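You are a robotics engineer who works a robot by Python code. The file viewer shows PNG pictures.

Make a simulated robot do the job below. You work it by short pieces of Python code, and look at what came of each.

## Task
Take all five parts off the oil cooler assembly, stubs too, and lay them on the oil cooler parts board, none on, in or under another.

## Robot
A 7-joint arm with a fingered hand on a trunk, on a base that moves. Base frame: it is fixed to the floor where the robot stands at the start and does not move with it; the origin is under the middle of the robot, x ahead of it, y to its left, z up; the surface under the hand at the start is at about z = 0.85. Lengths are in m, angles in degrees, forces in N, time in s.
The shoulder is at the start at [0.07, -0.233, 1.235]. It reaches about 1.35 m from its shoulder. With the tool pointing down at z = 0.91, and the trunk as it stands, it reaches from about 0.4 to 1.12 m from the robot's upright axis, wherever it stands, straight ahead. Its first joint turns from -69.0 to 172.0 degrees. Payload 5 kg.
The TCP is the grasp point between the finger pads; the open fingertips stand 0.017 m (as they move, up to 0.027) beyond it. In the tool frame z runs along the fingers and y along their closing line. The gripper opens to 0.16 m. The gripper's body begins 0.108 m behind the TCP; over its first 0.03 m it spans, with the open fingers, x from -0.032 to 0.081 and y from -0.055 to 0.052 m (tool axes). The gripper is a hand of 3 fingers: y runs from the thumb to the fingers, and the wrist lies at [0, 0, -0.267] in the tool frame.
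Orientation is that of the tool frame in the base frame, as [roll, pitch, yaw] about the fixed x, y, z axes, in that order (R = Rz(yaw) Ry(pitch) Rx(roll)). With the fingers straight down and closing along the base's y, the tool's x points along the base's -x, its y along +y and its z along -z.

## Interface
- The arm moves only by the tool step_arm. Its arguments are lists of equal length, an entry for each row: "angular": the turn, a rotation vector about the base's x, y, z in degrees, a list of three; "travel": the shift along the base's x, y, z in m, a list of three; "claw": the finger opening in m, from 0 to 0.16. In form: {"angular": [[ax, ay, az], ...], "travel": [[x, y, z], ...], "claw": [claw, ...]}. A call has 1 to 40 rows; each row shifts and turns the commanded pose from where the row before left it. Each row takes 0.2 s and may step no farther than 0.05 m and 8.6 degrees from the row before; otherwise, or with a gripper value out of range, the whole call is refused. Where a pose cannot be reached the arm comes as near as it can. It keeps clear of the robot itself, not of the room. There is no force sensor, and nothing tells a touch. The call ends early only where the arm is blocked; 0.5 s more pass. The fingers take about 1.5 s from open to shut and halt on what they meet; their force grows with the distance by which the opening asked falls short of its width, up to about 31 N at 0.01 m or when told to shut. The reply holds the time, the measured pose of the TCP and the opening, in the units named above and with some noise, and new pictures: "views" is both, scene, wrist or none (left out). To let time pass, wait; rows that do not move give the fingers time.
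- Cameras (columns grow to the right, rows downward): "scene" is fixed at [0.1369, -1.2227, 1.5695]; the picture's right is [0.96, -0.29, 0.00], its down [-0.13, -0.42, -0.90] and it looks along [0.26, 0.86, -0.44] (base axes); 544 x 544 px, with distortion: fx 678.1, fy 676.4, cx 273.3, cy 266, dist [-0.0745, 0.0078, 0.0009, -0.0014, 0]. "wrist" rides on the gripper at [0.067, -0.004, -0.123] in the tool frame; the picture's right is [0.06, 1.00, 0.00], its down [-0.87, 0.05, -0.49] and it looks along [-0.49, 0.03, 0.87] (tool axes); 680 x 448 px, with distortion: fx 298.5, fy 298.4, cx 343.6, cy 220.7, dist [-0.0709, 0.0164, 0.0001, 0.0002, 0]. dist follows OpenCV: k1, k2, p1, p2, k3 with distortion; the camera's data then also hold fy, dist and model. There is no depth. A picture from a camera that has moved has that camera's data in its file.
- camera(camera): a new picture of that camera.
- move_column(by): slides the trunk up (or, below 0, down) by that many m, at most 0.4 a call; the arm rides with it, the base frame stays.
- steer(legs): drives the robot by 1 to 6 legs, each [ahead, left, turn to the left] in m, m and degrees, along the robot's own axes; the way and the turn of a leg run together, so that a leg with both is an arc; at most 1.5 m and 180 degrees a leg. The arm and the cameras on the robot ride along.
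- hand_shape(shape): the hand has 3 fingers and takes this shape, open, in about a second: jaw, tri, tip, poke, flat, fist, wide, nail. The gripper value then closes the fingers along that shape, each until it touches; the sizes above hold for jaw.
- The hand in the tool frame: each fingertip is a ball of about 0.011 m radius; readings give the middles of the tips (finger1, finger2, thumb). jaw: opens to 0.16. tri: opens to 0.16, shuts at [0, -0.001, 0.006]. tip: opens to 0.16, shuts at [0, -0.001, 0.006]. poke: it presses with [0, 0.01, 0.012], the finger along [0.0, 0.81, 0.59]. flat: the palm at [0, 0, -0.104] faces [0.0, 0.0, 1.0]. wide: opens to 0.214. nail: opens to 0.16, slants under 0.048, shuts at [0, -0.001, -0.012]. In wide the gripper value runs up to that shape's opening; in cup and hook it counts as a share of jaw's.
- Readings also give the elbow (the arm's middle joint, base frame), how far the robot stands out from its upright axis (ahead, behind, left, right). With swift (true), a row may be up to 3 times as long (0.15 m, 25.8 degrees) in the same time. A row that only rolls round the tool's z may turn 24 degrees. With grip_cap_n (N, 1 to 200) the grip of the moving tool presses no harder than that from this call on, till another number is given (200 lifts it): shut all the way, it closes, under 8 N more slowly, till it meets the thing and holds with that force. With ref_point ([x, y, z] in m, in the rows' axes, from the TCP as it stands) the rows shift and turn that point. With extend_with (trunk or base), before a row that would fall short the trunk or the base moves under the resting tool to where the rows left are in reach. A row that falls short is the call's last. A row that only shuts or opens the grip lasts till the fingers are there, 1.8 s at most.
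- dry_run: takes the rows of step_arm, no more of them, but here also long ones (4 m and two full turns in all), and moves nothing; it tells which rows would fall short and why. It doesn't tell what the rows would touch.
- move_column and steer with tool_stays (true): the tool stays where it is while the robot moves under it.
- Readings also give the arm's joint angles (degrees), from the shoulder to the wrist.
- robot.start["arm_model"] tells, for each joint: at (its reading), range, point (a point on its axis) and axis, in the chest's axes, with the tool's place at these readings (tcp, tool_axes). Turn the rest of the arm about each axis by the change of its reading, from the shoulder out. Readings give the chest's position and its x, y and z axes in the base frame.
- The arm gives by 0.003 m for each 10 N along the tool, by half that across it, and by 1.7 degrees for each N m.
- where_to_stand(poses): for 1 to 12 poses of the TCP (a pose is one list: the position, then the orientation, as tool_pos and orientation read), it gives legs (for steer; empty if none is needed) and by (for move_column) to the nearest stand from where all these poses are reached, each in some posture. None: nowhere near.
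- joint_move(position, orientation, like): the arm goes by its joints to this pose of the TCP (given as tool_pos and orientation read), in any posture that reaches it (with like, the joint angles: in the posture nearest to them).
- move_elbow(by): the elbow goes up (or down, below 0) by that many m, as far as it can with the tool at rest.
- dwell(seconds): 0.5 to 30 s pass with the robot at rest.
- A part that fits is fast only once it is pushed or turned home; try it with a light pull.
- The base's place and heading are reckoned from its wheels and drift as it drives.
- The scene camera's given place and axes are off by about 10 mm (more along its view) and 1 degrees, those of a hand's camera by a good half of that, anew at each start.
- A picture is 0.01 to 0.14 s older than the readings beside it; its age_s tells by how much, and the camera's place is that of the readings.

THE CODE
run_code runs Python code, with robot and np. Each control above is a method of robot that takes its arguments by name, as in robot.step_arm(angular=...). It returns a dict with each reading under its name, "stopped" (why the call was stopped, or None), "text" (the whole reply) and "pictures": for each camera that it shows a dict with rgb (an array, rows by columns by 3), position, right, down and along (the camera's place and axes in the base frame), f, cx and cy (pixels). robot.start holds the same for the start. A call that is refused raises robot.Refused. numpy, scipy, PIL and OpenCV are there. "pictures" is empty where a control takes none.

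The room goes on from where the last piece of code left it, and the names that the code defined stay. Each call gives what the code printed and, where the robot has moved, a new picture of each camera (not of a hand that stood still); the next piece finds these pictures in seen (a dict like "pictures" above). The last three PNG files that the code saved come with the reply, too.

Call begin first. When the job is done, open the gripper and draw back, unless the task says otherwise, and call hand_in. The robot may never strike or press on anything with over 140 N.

Request:
begin()

```text
The code runs in /workdir/runs/start0.
clock: 0.0
tool_pos: [0.6568, 0.2255, 1.2568]
orientation: [-179.9, 0.0, -180.0]
opening: 0.1598
shape: jaw
fingertips: [[0.015, 0.0897, 0.0071], [-0.0145, 0.0898, 0.0063], [-0.0001, -0.0916, 0.0053]]
joint angles: [131.9, -1.2, -99.7, 85.1, -83.7, 42.5, 85.0]
elbow: [0.4935, -0.182, 1.6041]
trunk travel left (down, up): [-0.625, 0.315]
robot x, y, heading: [-0.0056, -0.0015, -0.1]
stands out: [0.714, 0.28, 0.326, 0.305]
chest position: [0.0042, -0.0009, 1.2339]
chest axes: [[1.0, 0.0, -0.0043], [0.0, 1.0, 0.0009], [0.0043, -0.0009, 1.0]]
at 0 s; pictures: scene, wrist
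```

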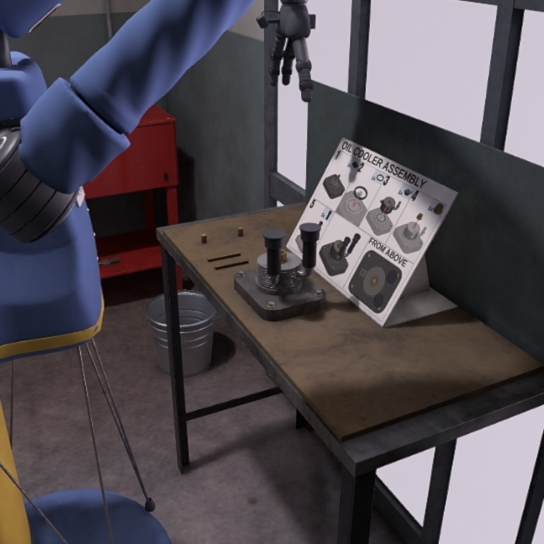

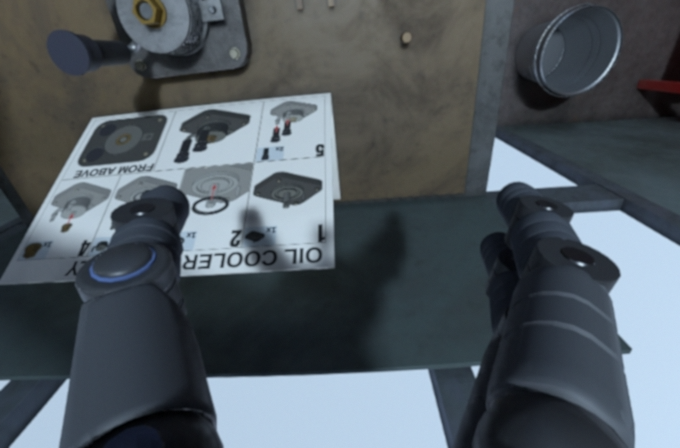

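```python
from PIL import Image
import cv2, json
s=robot.start
print(s.keys())
print(s['text'])
for k,p in s['pictures'].items():
    print(k,{a:(b if a!='rgb' else b.shape) for a,b in p.items()})
print(s['arm_model'])
im=s['pictures']['scene']['rgb']
Image.fromarray(im[120:360,150:480]).resize((1320,960),Image.LANCZOS).save('a.png')
im=s['pictures']['wrist']['rgb']
Image.fromarray(im[::-1,::-1][130:448,200:680]).resize((1440,954),Image.LANCZOS).save('b.png')
```

```text
dict_keys(['stopped', 'text', 'clock', 'tool_pos', 'orientation', 'opening', 'shape', 'fingertips', 'joint angles', 'elbow', 'trunk travel left (down, up)', 'robot x, y, heading', 'stands out', 'chest position', 'chest axes', 'pictures', 'arm_model'])
clock: 0.0
tool_pos: [0.6568, 0.2255, 1.2568]
orientation: [-179.9, 0.0, -180.0]
opening: 0.1598
shape: jaw
fingertips: [[0.015, 0.0897, 0.0071], [-0.0145, 0.0898, 0.0063], [-0.0001, -0.0916, 0.0053]]
joint angles: [131.9, -1.2, -99.7, 85.1, -83.7, 42.5, 85.0]
elbow: [0.4935, -0.182, 1.6041]
trunk travel left (down, up): [-0.625, 0.315]
robot x, y, heading: [-0.0056, -0.0015, -0.1]
stands out: [0.714, 0.28, 0.326, 0.305]
chest position: [0.0042, -0.0009, 1.2339]
chest axes: [[1.0, 0.0, -0.0043], [0.0, 1.0, 0.0009], [0.0043, -0.0009, 1.0]]
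scene {'position': array([ 0.1369, -1.2227,  1.5695]), 'right': array([ 0.9577, -0.2879,  0.    ]), 'down': array([-0.1259, -0.4187, -0.8993]), 'along': array([ 0.2589,  0.8613, -0.4373]), 'f': 678.1, 'cx': 273.3, 'cy': 266.0, 'fy': 676.4, 'dist': array([-0.0745,  0.0078,  0.0009, -0.0014,  0.    ]), 'model': 'radial', 'age_s': 0.133, 'rgb': (544, 544, 3)}
wrist {'position': array([0.5894, 0.2201, 1.38  ]), 'right': array([-6.120e-02,  9.982e-01,  2.000e-04]), 'down': array([0.8696, 0.0531, 0.4909]), 'along': array([ 0.4899,  0.0302, -0.8712]), 'f': 298.5, 'cx': 343.6, 'cy': 220.7, 'fy': 298.4, 'dist': array([-0.0709,  0.0164,  0.0001,  0.0002,  0.    ]), 'model': 'radial', 'age_s': 0.131, 'rgb': (448, 680, 3)}
{'at': [131.94, -1.2, -99.71, 85.08, -83.67, 42.48, 85.02], 'range': [[-66.0, 170.0], [-23.0, 147.0], [-147.0, 147.0], [2.0, 144.0], [-84.0, 84.0], [-115.0, 115.0], [-172.0, 172.0]], 'point': [[0.0647, -0.1442, 0.0009], [0.0647, -0.2321, 0.001], [0.1895, -0.2285, 0.1141], [0.4844, -0.1829, 0.3728], [0.5803, 0.2319, 0.3639], [0.6442, 0.2263, 0.2949], [0.6446, 0.2262, 0.2399]], 'axis': [[0.0, -1.0, 0.0009], [0.6716, -0.0006, -0.7409], [0.7408, 0.0215, 0.6714], [-0.6646, 0.1692, 0.7278], [0.7296, -0.0631, 0.6809], [0.0869, 0.9962, -0.0007], [0.0075, -0.0014, -1.0]], 'slides': [False, False, False, False, False, False, False], 'tcp': [0.6462, 0.2259, 0.0282], 'tool_axes': [[-1.0, 0.0, -0.0075], [0.0, 1.0, -0.0014], [0.0075, -0.0014, -1.0]]}
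at 0 s; pictures: a.png, b.png
```

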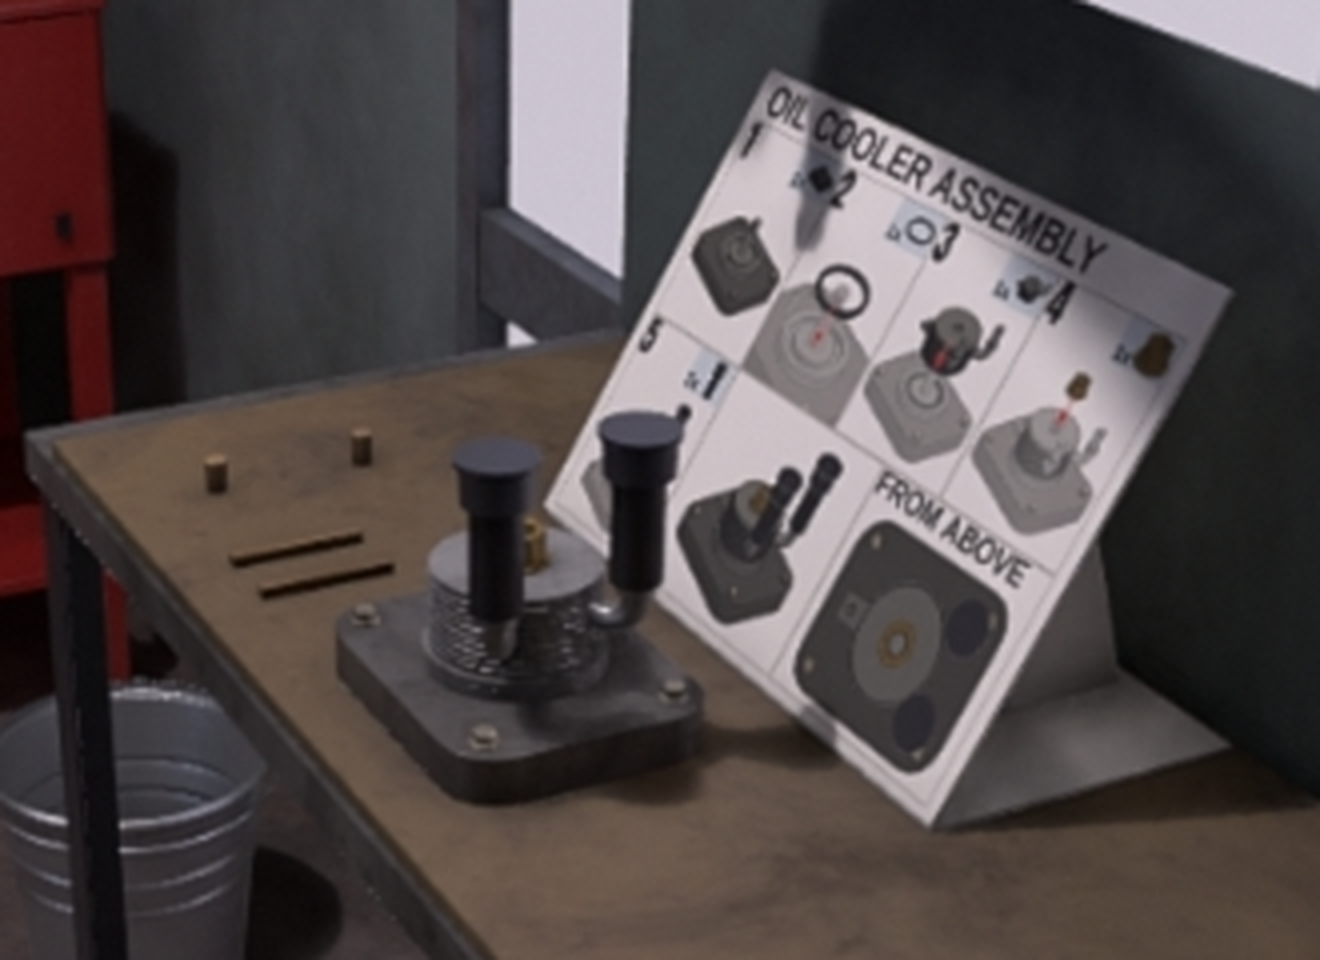

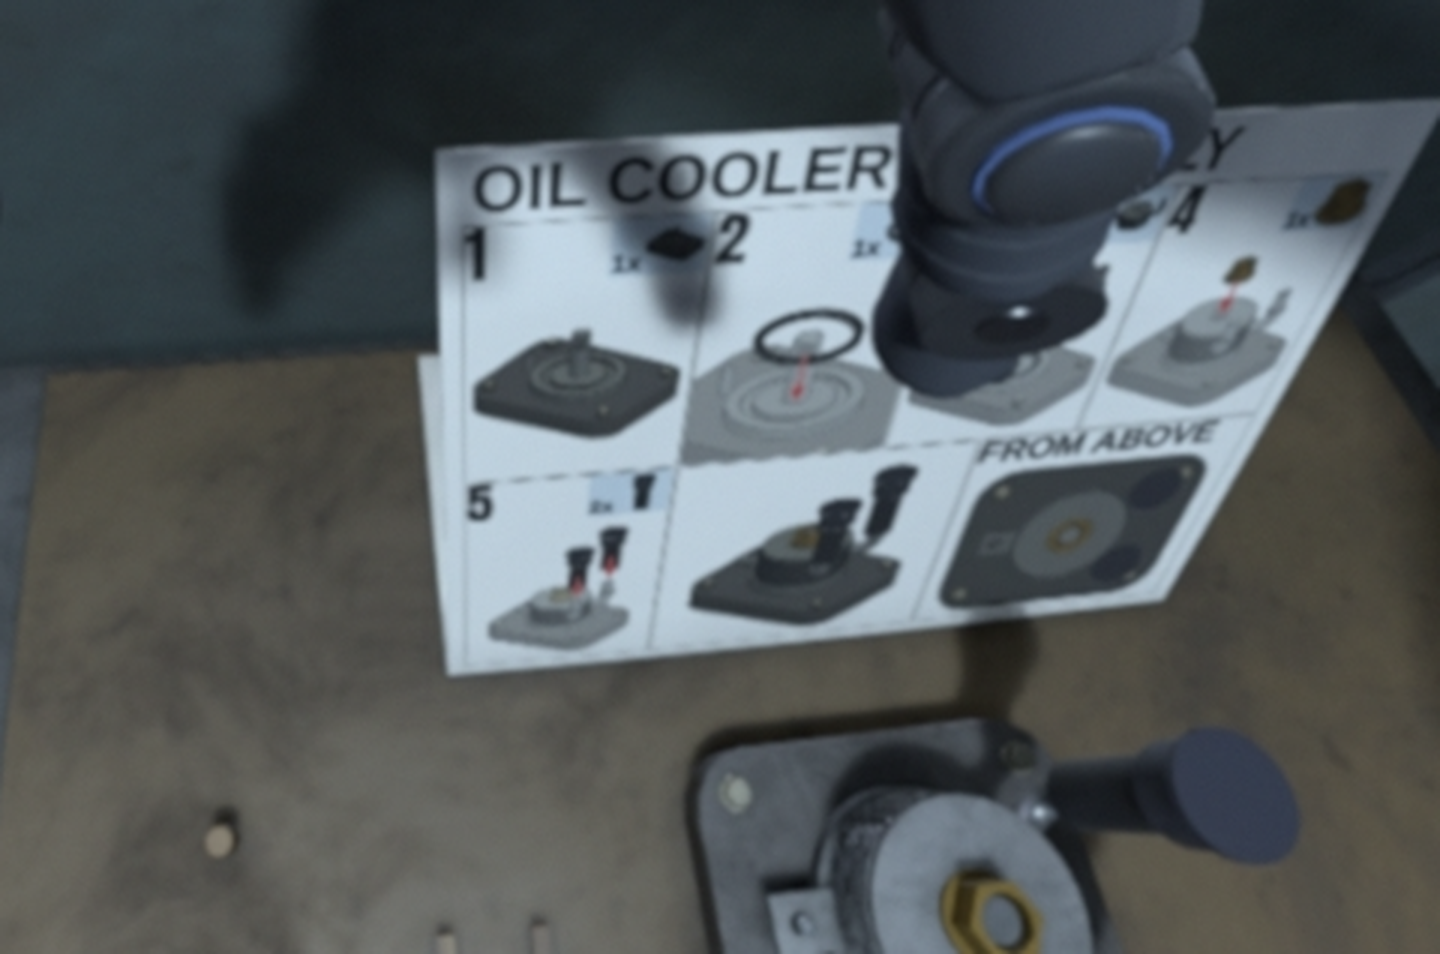

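```python
from scipy.spatial.transform import Rotation as Rot
import time
def Rm(o): return Rot.from_euler('xyz',o,degrees=True).as_matrix()
def Kd(p): return np.array([[p['f'],0,p['cx']],[0,p['fy'],p['cy']],[0,0,1.]]),np.array(p['dist'],float)
def ray(p,u,v):
    K,d=Kd(p)
    x=cv2.undistortPointsIter(np.array([[[u,v]]],float),K,d,None,None,(cv2.TERM_CRITERIA_COUNT|cv2.TERM_CRITERIA_EPS,50,1e-9))[0,0]
    r=x[0]*np.array(p['right'])+x[1]*np.array(p['down'])+np.array(p['along'])
    return np.array(p['position']),r/np.linalg.norm(r)
def onz(p,u,v,z):
    o,r=ray(p,u,v); return o+r*(z-o[2])/r[2]
def proj(p,X):
    X=np.atleast_2d(np.array(X,float))-np.array(p['position'])
    c=np.stack([X@p['right'],X@p['down'],X@p['along']],1)
    K,d=Kd(p)
    return cv2.projectPoints(c,np.zeros(3),np.zeros(3),K,d)[0][:,0]
def tri(obs):
    A=np.zeros((3,3));b=np.zeros(3)
    for p,u,v in obs:
        o,r=ray(p,u,v);M=np.eye(3)-np.outer(r,r);A+=M;b+=M@o
    X=np.linalg.solve(A,b)
    return X,[np.round(proj(p,X)[0]-[u,v],1) for p,u,v in obs]
np.set_printoptions(precision=4,suppress=True)
S0=s['pictures']['scene'];W0=s['pictures']['wrist']
print('peg',tri([(S0,240,231),(W0,406.5,38)]))
print('nut',tri([(S0,283,251),(W0,145,10)]))
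print('stub',tri([(S0,310,227),(W0,67,51)]))
print('bolt',tri([(S0,318,292),(W0,141,66)]))
for n,uv in dict(c1=(163,229),c2=(341,437),c3=(543,367),peg=(204,242),r1=(208,261),r1b=(240,255),r2=(215,269),r2b=(248,262),cardL=(286,248),cardR=(383,327)).items(): print(n,onz(S0,*uv,0.85))
```

```text
peg (array([0.5364, 0.3152, 0.894 ]), [array([9.6, 1. ]), array([  7.8, -18.6])])
nut (array([ 0.5383, -0.005 ,  0.9821]), [array([ 6.6, -0.4]), array([  1.1, -13.6])])
stub (array([ 0.5808, -0.0514,  1.0523]), [array([ 7.4, -1.6]), array([  1.2, -16.3])])
bolt (array([ 0.5983, -0.0665,  0.9102]), [array([ 7.9, -1.6]), array([  1.6, -12.2])])
c1 [0.3405 0.5041 0.85  ]
c2 [ 0.4861 -0.4382  0.85  ]
c3 [ 0.9231 -0.3673  0.85  ]
peg [0.4306 0.3847 0.85  ]
r1 [0.4169 0.2678 0.85  ]
r1b [0.501  0.2791 0.85  ]
r2 [0.4238 0.219  0.85  ]
r2b [0.5098 0.2339 0.85  ]
cardL [0.6246 0.2865 0.85  ]
cardR [ 0.6959 -0.1451  0.85  ]
at 0 s; pictures: none, as the robot has not moved
```

```python
last=dict(robot.start)
CL=[0.16]
LOG=[]
def upd(r):
    global last
    last=r
    if r.get('stopped'): print('STOPPED:',r['stopped'])
    return r
def pose(): return np.array(last['tool_pos'],float),Rm(last['orientation'])
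def st():
    print('t',last['clock'],'pos',last['tool_pos'],'ori',last['orientation'],'open',last['opening'],'q',last['joint angles'])
def rows(dp,rv,step=0.04,astep=7.0,nmin=1):
    n=int(max(nmin,np.ceil(np.linalg.norm(dp)/step),np.ceil(np.linalg.norm(rv)/astep)))
    return [list(map(float,np.array(rv)/n))]*n,[list(map(float,np.array(dp)/n))]*n
def rel(dp=(0,0,0),rv=(0,0,0),claw=None,step=0.04,astep=7.0,views=None,**kw):
    if claw is not None: CL[0]=claw
    a,t=rows(np.array(dp,float),np.array(rv,float),step,astep)
    for i in range(0,len(a),40):
        k=dict(kw)
        if views and i+40>=len(a): k['views']=views
        r=upd(robot.step_arm(angular=a[i:i+40],travel=t[i:i+40],claw=[float(CL[0])]*len(a[i:i+40]),**k))
        if r.get('stopped'): break
    return r
def goto(p=None,R=None,**kw):
    p0,R0=pose()
    dp=np.zeros(3) if p is None else np.array(p,float)-p0
    rv=np.zeros(3) if R is None else Rot.from_matrix(R@R0.T).as_rotvec(degrees=True)
    return rel(dp,rv,**kw)
def dry(p=None,R=None):
    p0,R0=pose()
    dp=np.zeros(3) if p is None else np.array(p,float)-p0
    rv=np.zeros(3) if R is None else Rot.from_matrix(R@R0.T).as_rotvec(degrees=True)
    a,t=rows(dp,rv)
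    return robot.dry_run(angular=a,travel=t,claw=[CL[0]]*len(a))['text']
RD=np.diag([-1.,1,-1])
def Rz(a): return Rot.from_euler('z',a,degrees=True).as_matrix()
def Ry(a): return Rot.from_euler('y',a,degrees=True).as_matrix()
def Rx(a): return Rot.from_euler('x',a,degrees=True).as_matrix()
V={}
def snap(name,cam='wrist'):
    r=robot.camera(camera=cam)
    p=r['pictures'][cam]; p['tool']=(np.array(last['tool_pos']),Rm(last['orientation']))
    V[name]=p
    return p
def save(p,fn,box=None,sc=2,rot=False):
    im=p['rgb']
    if box: im=im[box[1]:box[3],box[0]:box[2]]
    if rot: im=im[::-1,::-1]
    Image.fromarray(im).resize((int(im.shape[1]*sc),int(im.shape[0]*sc)),Image.BICUBIC).save(fn)
print(dry([0.45,0.1,1.22],RD))
r=goto([0.45,0.1,1.22],RD); st()
r=robot.camera(camera='wrist'); print(r['text'], r.keys())
p=snap('w1'); save(p,'a.png')
```

```text
every row is in reach
fingertips at the last pose, as now bent (base frame): [[0.434, 0.189, 1.214], [0.464, 0.189, 1.214], [0.449, 0.007, 1.216]]
t 2.6 pos [0.4503, 0.0978, 1.2213] ori [180.0, 0.0, -180.0] open 0.1599 q [140.7, 14.8, -95.6, 123.6, -65.2, 44.1, 116.4]
taken dict_keys(['stopped', 'text', 'taken', 'pictures'])
at 3 s; pictures: scene, wrist, a.png
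```

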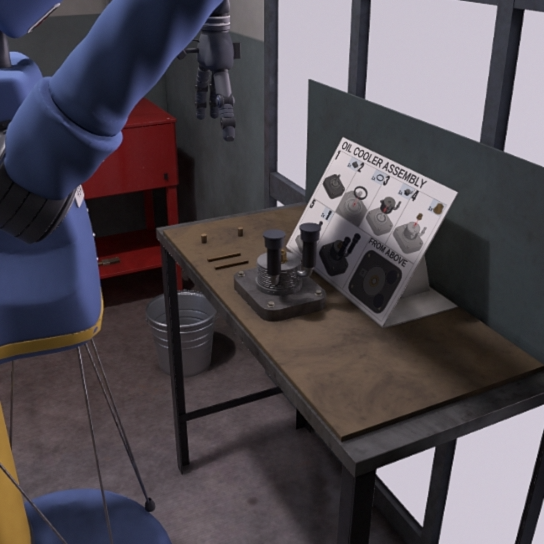

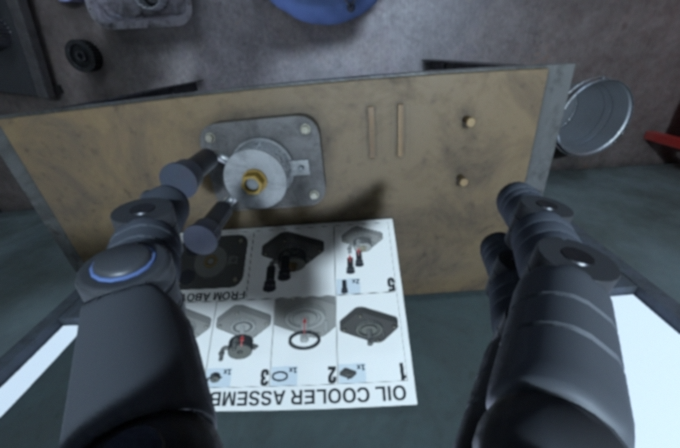

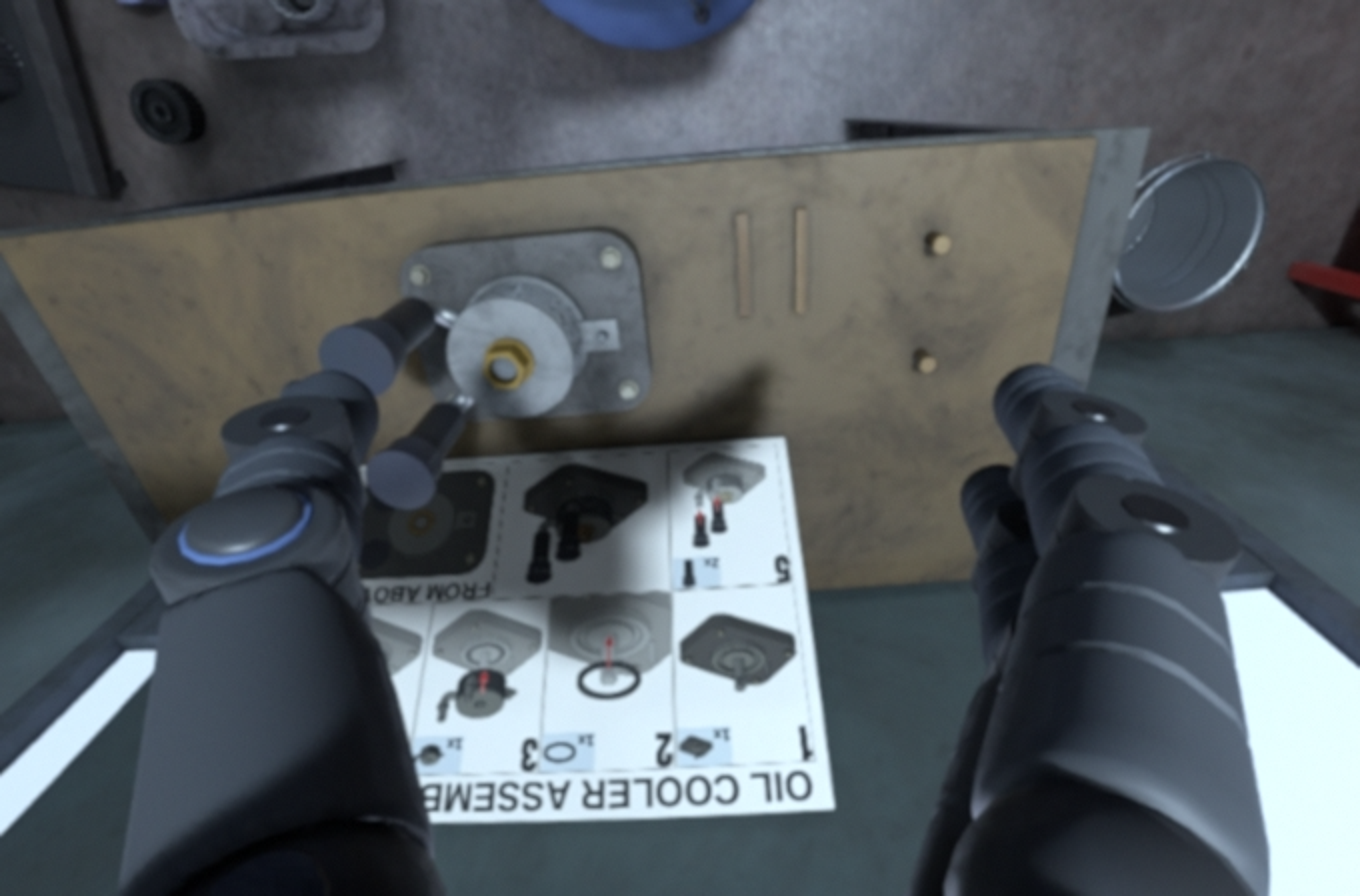

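```python
goto([0.48,0.0,1.13],RD); st(); p=snap('w2'); save(p,'a.png')
goto([0.50,0.17,1.10],RD); st(); p=snap('w3'); save(p,'b.png')
print(dry([0.50,0.10,1.13],Rz(-50)@RD))
```

```text
t 4.5 pos [0.4818, 0.0008, 1.1294] ori [180.0, 0.0, -180.0] open 0.1599 q [135.2, 23.2, -103.1, 132.3, -64.8, 33.9, 111.9]
t 6.0 pos [0.4965, 0.1731, 1.0979] ori [-179.8, -0.2, 179.9] open 0.1599 q [130.5, 4.9, -101.4, 118.7, -62.7, 31.6, 117.4]
every row is in reach
fingertips at the last pose, as now bent (base frame): [[0.559, 0.167, 1.126], [0.578, 0.145, 1.126], [0.43, 0.039, 1.127]]
at 6 s; pictures: scene, wrist, a.png, b.png
```

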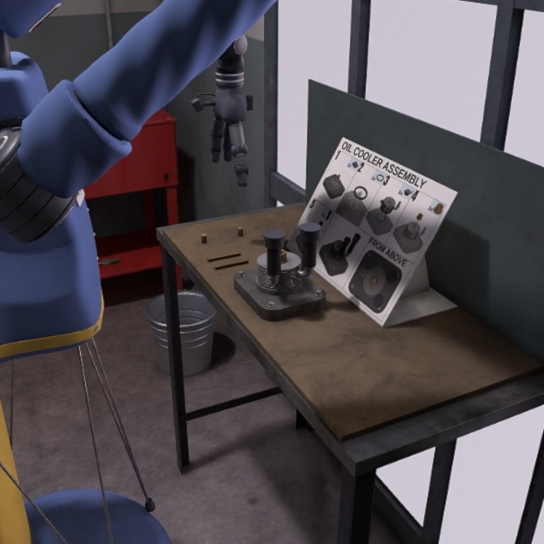

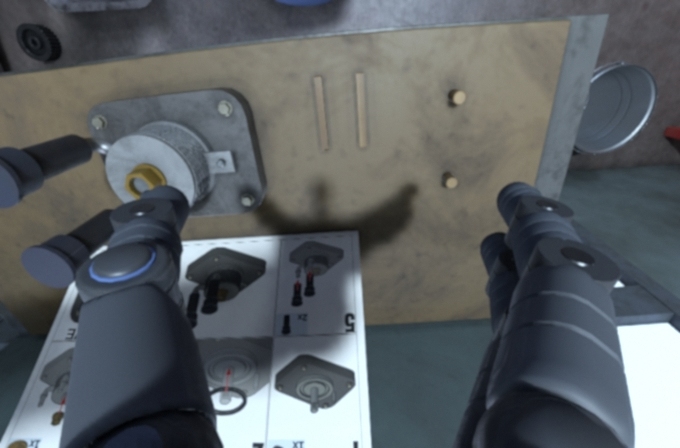

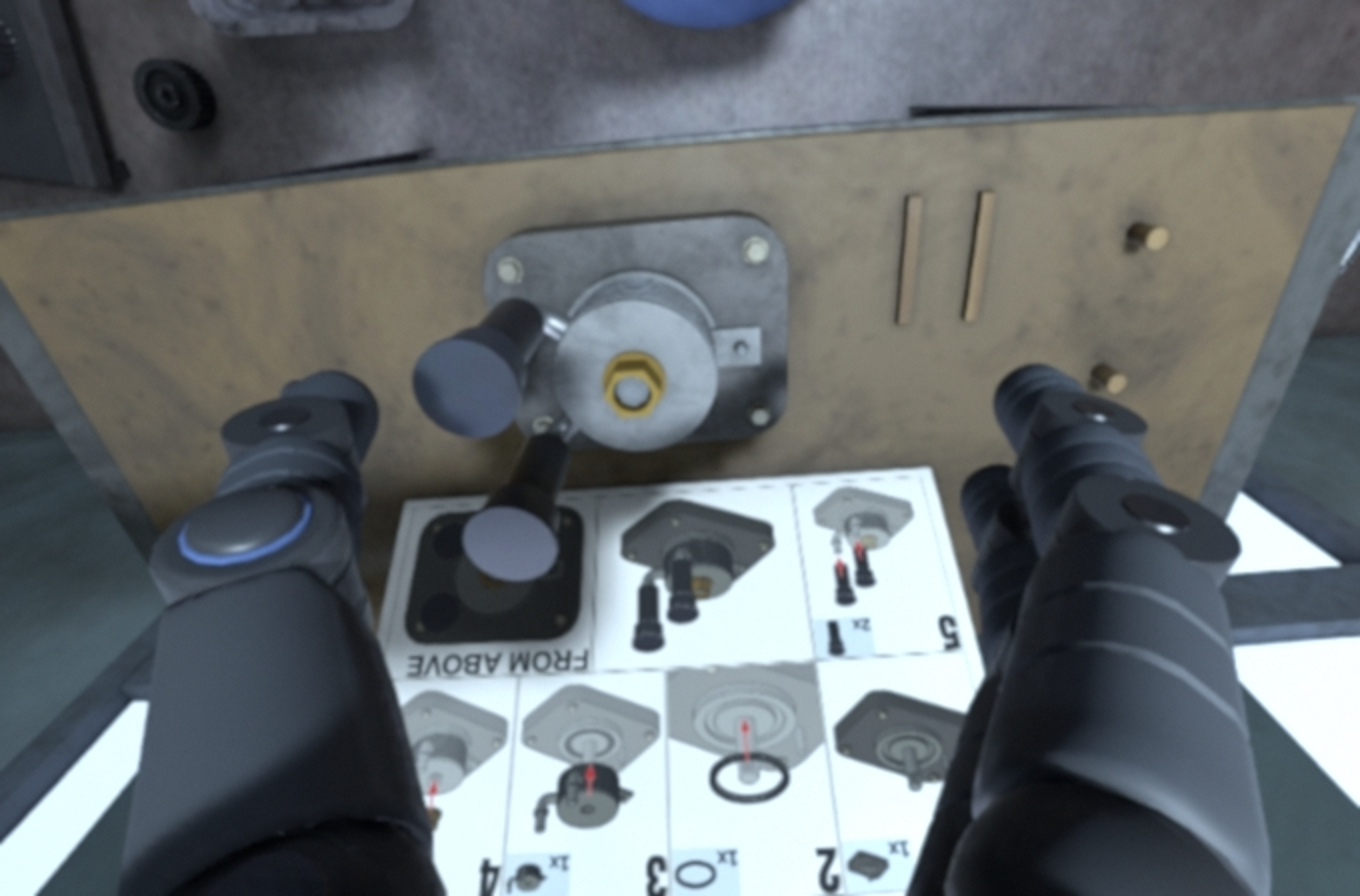

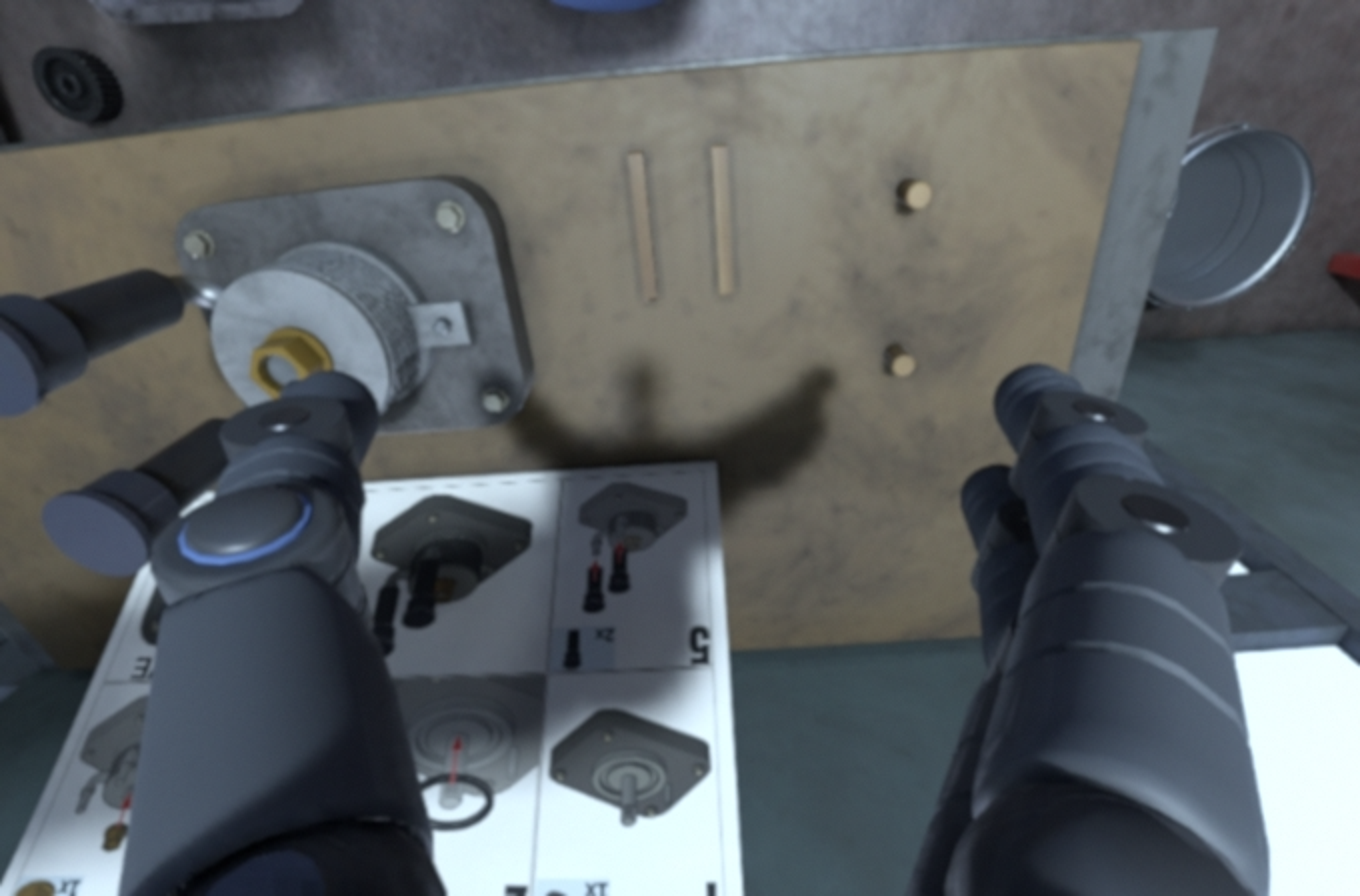

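```python
def settle(t=0.5):
    return upd(robot.dwell(seconds=t))
goto([0.50,0.12,1.15],Rz(-60)@RD); st(); settle(); st(); p=snap('w4'); save(p,'a.png')
print(dry([0.50,0.0,1.17],Rz(60)@RD))
goto([0.50,0.0,1.17],Rz(60)@RD); st(); settle(); st(); p=snap('w5'); save(p,'b.png')
```

```text
t 8.8 pos [0.5008, 0.1181, 1.1513] ori [179.8, 0.0, 120.0] open 0.1599 q [131.1, 11.8, -96.6, 120.8, -69.5, 34.8, 173.1]
t 9.3 pos [0.5008, 0.1182, 1.1513] ori [179.8, 0.0, 120.0] open 0.1599 q [131.0, 11.8, -96.6, 120.8, -69.5, 34.8, 173.1]
every row is in reach
fingertips at the last pose, as now bent (base frame): [[0.415, 0.031, 1.164], [0.43, 0.057, 1.164], [0.58, -0.047, 1.165]]
t 13.4 pos [0.4996, -0.0003, 1.1713] ori [179.9, 0.0, -119.7] open 0.1599 q [139.3, 23.6, -104.6, 128.5, -65.0, 38.5, 47.5]
t 13.9 pos [0.4994, 0.0, 1.1712] ori [180.0, 0.0, -119.8] open 0.1599 q [139.3, 23.5, -104.5, 128.5, -65.0, 38.6, 47.7]
at 14 s; pictures: scene, wrist, a.png, b.png
```

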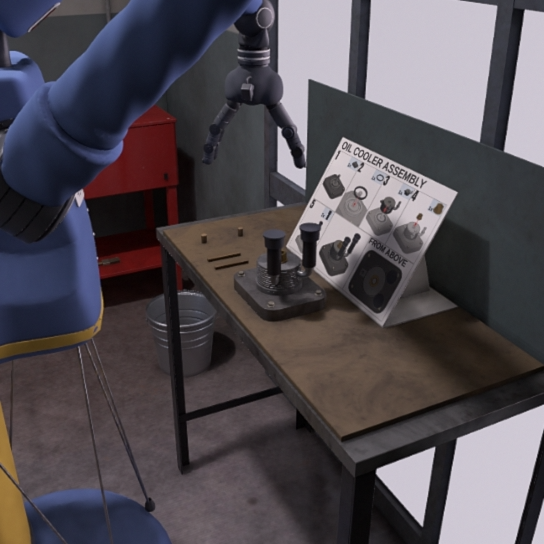

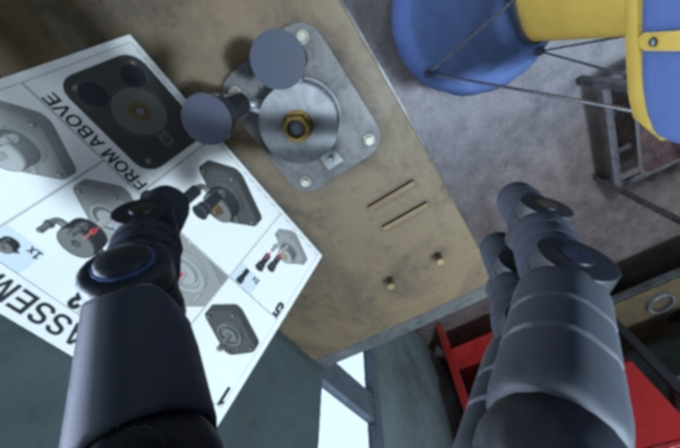

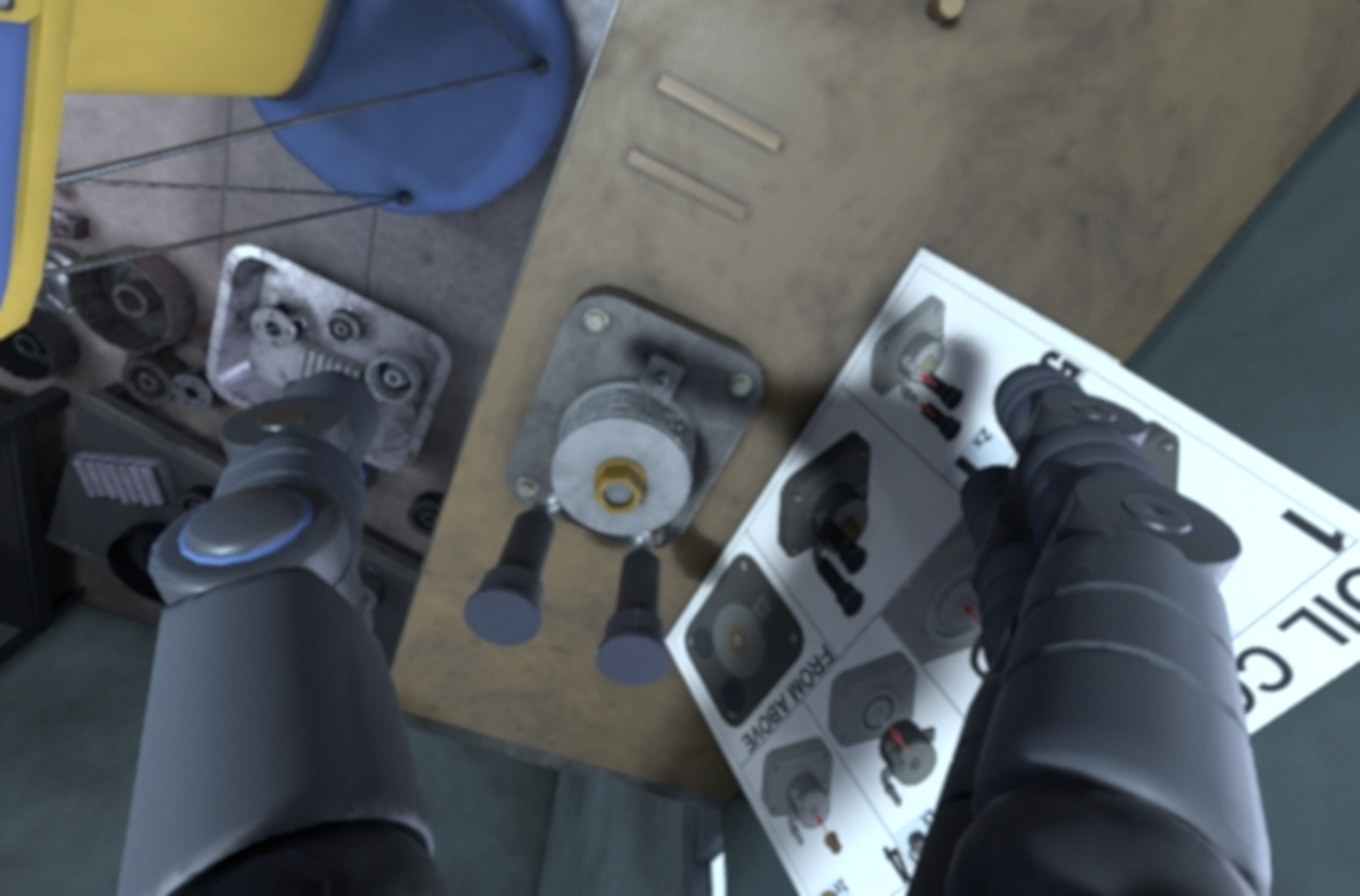

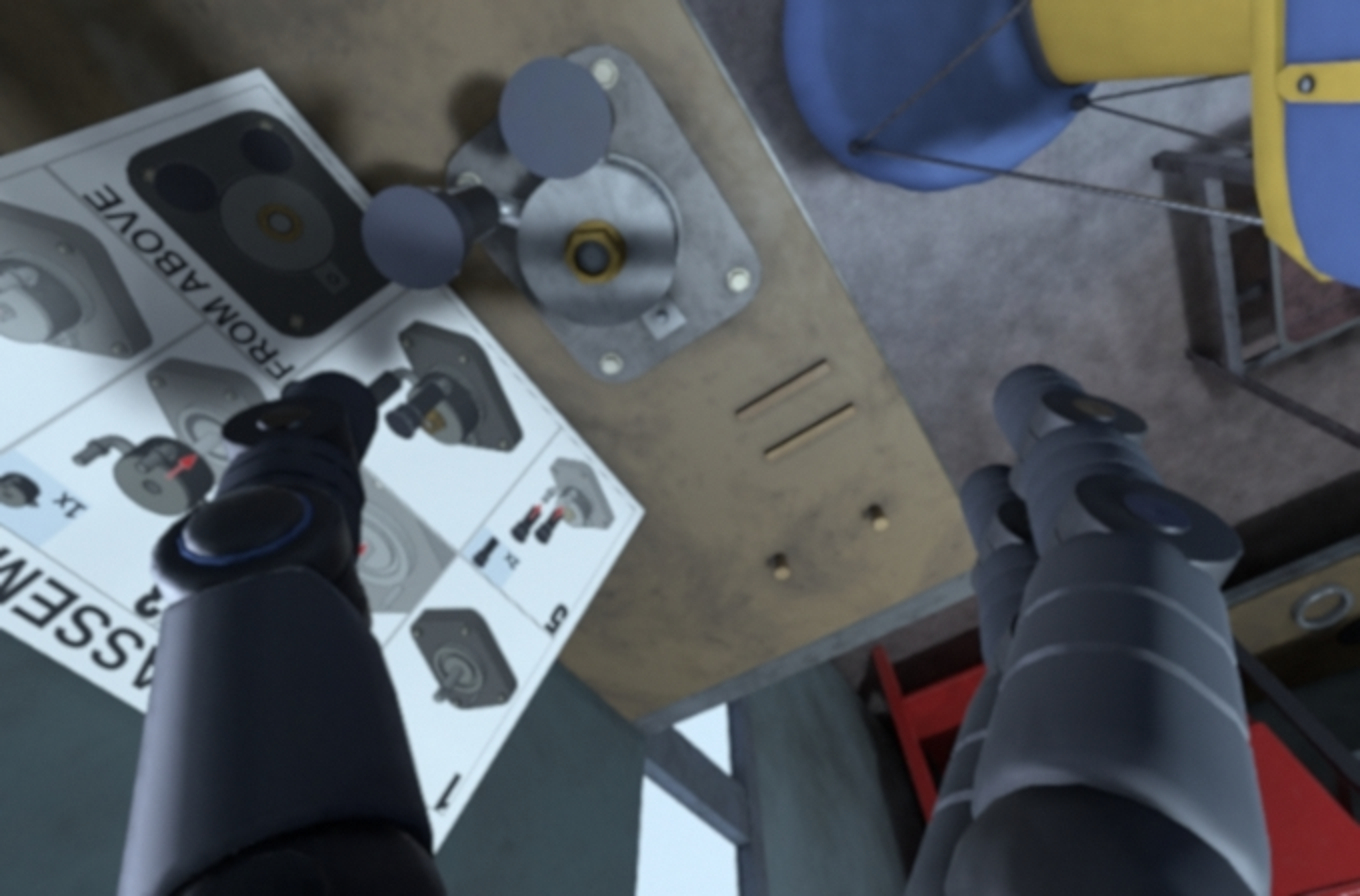

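```python
from scipy.optimize import least_squares
OBS={
'w1':dict(bA=(611,258),bB=(628,389),bC=(420,274),pegN=(939,243),pegF=(926,363),pipe=(503,369),stubN=(356,358),stubF=(401,479),cardL=(784,437),r1n=(742,213),r1f=(745,317),r2n=(801,209),r2f=(801,313),pin=(601,335),NL=(1096,139)),
'w2':dict(bA=(755,249),bB=(760,416),bC=(510,270),pegN=(1155,237),pegF=(1114,381),pipe=(631,391),stubN=(467,388),stubF=(511,544),cardL=(929,467),cardR=(405,500),r1n=(914,196),r1f=(904,323),r2n=(987,192),r2f=(971,320),pin=(741,348),NL=(1354,106)),
'w3':dict(bA=(449,215),bB=(494,400),bC=(197,244),pegN=(917,194),pegF=(902,363),stubF=(94,533),cardL=(715,462),r1n=(636,153),r1f=(651,300),r2n=(719,146),r2f=(726,294),pin=(441,326),NL=(1139,41)),
'w4':dict(bA=(596,320),bB=(740,384),bC=(527,487),pegF=(951,8),pipe=(619,494),stubN=(502,616),stubF=(635,659),cardL=(921,248),cardR=(666,640),r1n=(630,156),r1f=(747,214),r2n=(660,82),r2f=(782,145),pin=(664,378)),
'w5':dict(bA=(738,280),bB=(611,363),bC=(605,71),pegN=(880,523),pegF=(782,572),pipe=(593,258),stubN=(556,117),stubF=(413,236),cardL=(644,511),cardR=(260,68),r1n=(828,364),r1f=(738,415),r2n=(853,409),r2f=(767,457),pin=(662,317))}
def camR(p): return np.stack([p['right'],p['down'],p['along']],1)
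def corr(p,c):
    q=dict(p); R=camR(p); R2=R@Rot.from_rotvec(c[:3]).as_matrix()
    q['position']=np.array(p['position'])+R@c[3:6]
    q['right'],q['down'],q['along']=R2.T
    return q
def px(uv,sc=2,off=(0,0)): return ((uv[0]+0.5)/sc-0.5+off[0],(uv[1]+0.5)/sc-0.5+off[1])
def BA(OBS):
    names=sorted({n for o in OBS.values() for n in o})
    X0=np.array([tri([(V[v],*px(o[n])) for v,o in OBS.items() if n in o])[0] for n in names])
    vs=list(OBS)
    def f(x):
        c=x[:6];X=x[6:6+3*len(names)].reshape(-1,3);E=x[6+3*len(names):].reshape(-1,6);res=[]
        for j,(v,o) in enumerate(OBS.items()):
            q=corr(corr(V[v],c),E[j])
            ids=[names.index(n) for n in o]
            res+=list(((proj(q,X[ids])-np.array([px(o[n]) for n in o]))/0.6).ravel())
        res+=list(c[:3]/0.012)+list(c[3:]/0.006)+list((E[:,:3]/0.002).ravel())+list((E[:,3:]/0.0007).ravel())
        return np.array(res)
    so=least_squares(f,np.r_[np.zeros(6),X0.ravel(),np.zeros(6*len(vs))],loss='soft_l1',x_scale=0.01)
    x=so.x
    cov=np.linalg.inv(so.jac.T@so.jac)
    print('rms',np.sqrt(np.mean(so.fun**2)),'c',np.degrees(x[:3]),x[3:6],'sd',np.degrees(np.sqrt(np.diag(cov))[:3]),np.sqrt(np.diag(cov))[3:6])
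    print(x[6+3*len(names):].reshape(-1,6))
    return x[:6],dict(zip(names,x[6:6+3*len(names)].reshape(-1,3)))
CW,P=BA(OBS)
for n in P: print(n,P[n])
for v in OBS:
    tp,tR=V[v]['tool']; print(v,tR.T@(V[v]['position']-tp),V[v]['age_s'])
```

```text
rms 0.6056447845310178 c [-0.0046  0.2927 -0.7965] [-0.0004 -0.0036 -0.0019] sd [0.2136 0.2561 0.4078] [0.0015 0.0037 0.0058]
[[-0.0013  0.0006 -0.0002  0.0001  0.0005 -0.    ]
 [-0.0006  0.0016  0.0019  0.0004 -0.0001  0.0001]
 [ 0.0011 -0.001  -0.0015 -0.0003 -0.0001  0.0007]
 [ 0.0001 -0.0002 -0.001  -0.0002  0.0001 -0.0008]
 [ 0.0007 -0.0007  0.0007  0.     -0.0003 -0.0001]]
NL [0.367  0.3972 0.8617]
bA [0.4804 0.0421 0.8916]
bB [0.5873 0.0587 0.8925]
bC [ 0.5029 -0.1041  0.8916]
cardL [0.6361 0.2004 0.8663]
cardR [ 0.6997 -0.2082  0.8653]
pegF [0.549  0.3062 0.8804]
pegN [0.4515 0.2906 0.8818]
pin [0.536  0.0385 0.9096]
pipe [ 0.545  -0.0226  0.9639]
r1f [0.5256 0.1507 0.8671]
r1n [0.4448 0.138  0.867 ]
r2f [0.5185 0.1958 0.8681]
r2n [0.438  0.1827 0.8675]
stubF [ 0.5936 -0.0725  1.0348]
stubN [ 0.5147 -0.0846  1.0355]
w1 [ 0.0677 -0.0052 -0.1231] 0.127
w2 [ 0.0668 -0.0046 -0.1232] 0.113
w3 [ 0.068 -0.005 -0.124] 0.132
w4 [ 0.0677 -0.0045 -0.1227] 0.129
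w5 [ 0.0665 -0.0046 -0.1229] 0.118
at 14 s; pictures: none, as the robot has not moved
```

```python
def C(p): return corr(p,CW)
def circ(c,r,n=48):
    a=np.linspace(0,2*np.pi,n+1); return np.array(c)+np.stack([r*np.cos(a),r*np.sin(a),0*a],1)
def overlay(p,curves,fn,box=None,sc=3,cal=True,pts=[],gamma=1.0):
    q=C(p) if cal else p
    im=p['rgb']; box=box or (0,0,im.shape[1],im.shape[0])
    im=im[box[1]:box[3],box[0]:box[2]]
    if gamma!=1.0: im=(255*(im/255.)**gamma).astype(np.uint8)
    im=cv2.resize(im,None,fx=sc,fy=sc,interpolation=cv2.INTER_CUBIC).copy()
    cols=[(255,0,0),(0,255,0),(255,255,0),(0,255,255),(255,0,255)]
    for i,cv in enumerate(curves):
        uv=(proj(q,cv)-np.array(box[:2])+0.5)*sc-0.5
        cv2.polylines(im,[np.round(uv*16).astype(np.int32)],False,cols[i%5],1,cv2.LINE_AA,4)
    for X in pts:
        uv=(proj(q,X)[0]-np.array(box[:2])+0.5)*sc-0.5
        cv2.drawMarker(im,tuple(int(round(a)) for a in uv),(255,0,0),cv2.MARKER_CROSS,10,1)
    Image.fromarray(im).save(fn)
def ballcurve(p,X,r=0.011):
    q=C(p); d=X-q['position']; d/=np.linalg.norm(d); a=np.cross(d,[0.3,0.1,1]);a/=np.linalg.norm(a);b=np.cross(d,a)
    t=np.linspace(0,2*np.pi,33); return X+r*(np.outer(np.cos(t),a)+np.outer(np.sin(t),b))
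p=V['w5'];tp,tR=p['tool']
cs=[ballcurve(p,tp+tR@np.array(f)) for f in last['fingertips']]
cs+=[circ(P['stubN'],0.022),circ(P['stubF'],0.022),circ([0.545,-0.0226,0.945],0.046),circ([0.545,-0.0226,0.97],0.014)]
overlay(p,cs,'a.png',sc=2)
cs=cs[3:]
overlay(V['w4'],cs,'b.png',box=(200,130,420,360),sc=5,gamma=0.7)
overlay(V['w3'],cs,'c.png',box=(0,70,290,310),sc=5,gamma=0.7)
```

```text
at 14 s; pictures: a.png, b.png, c.png
```

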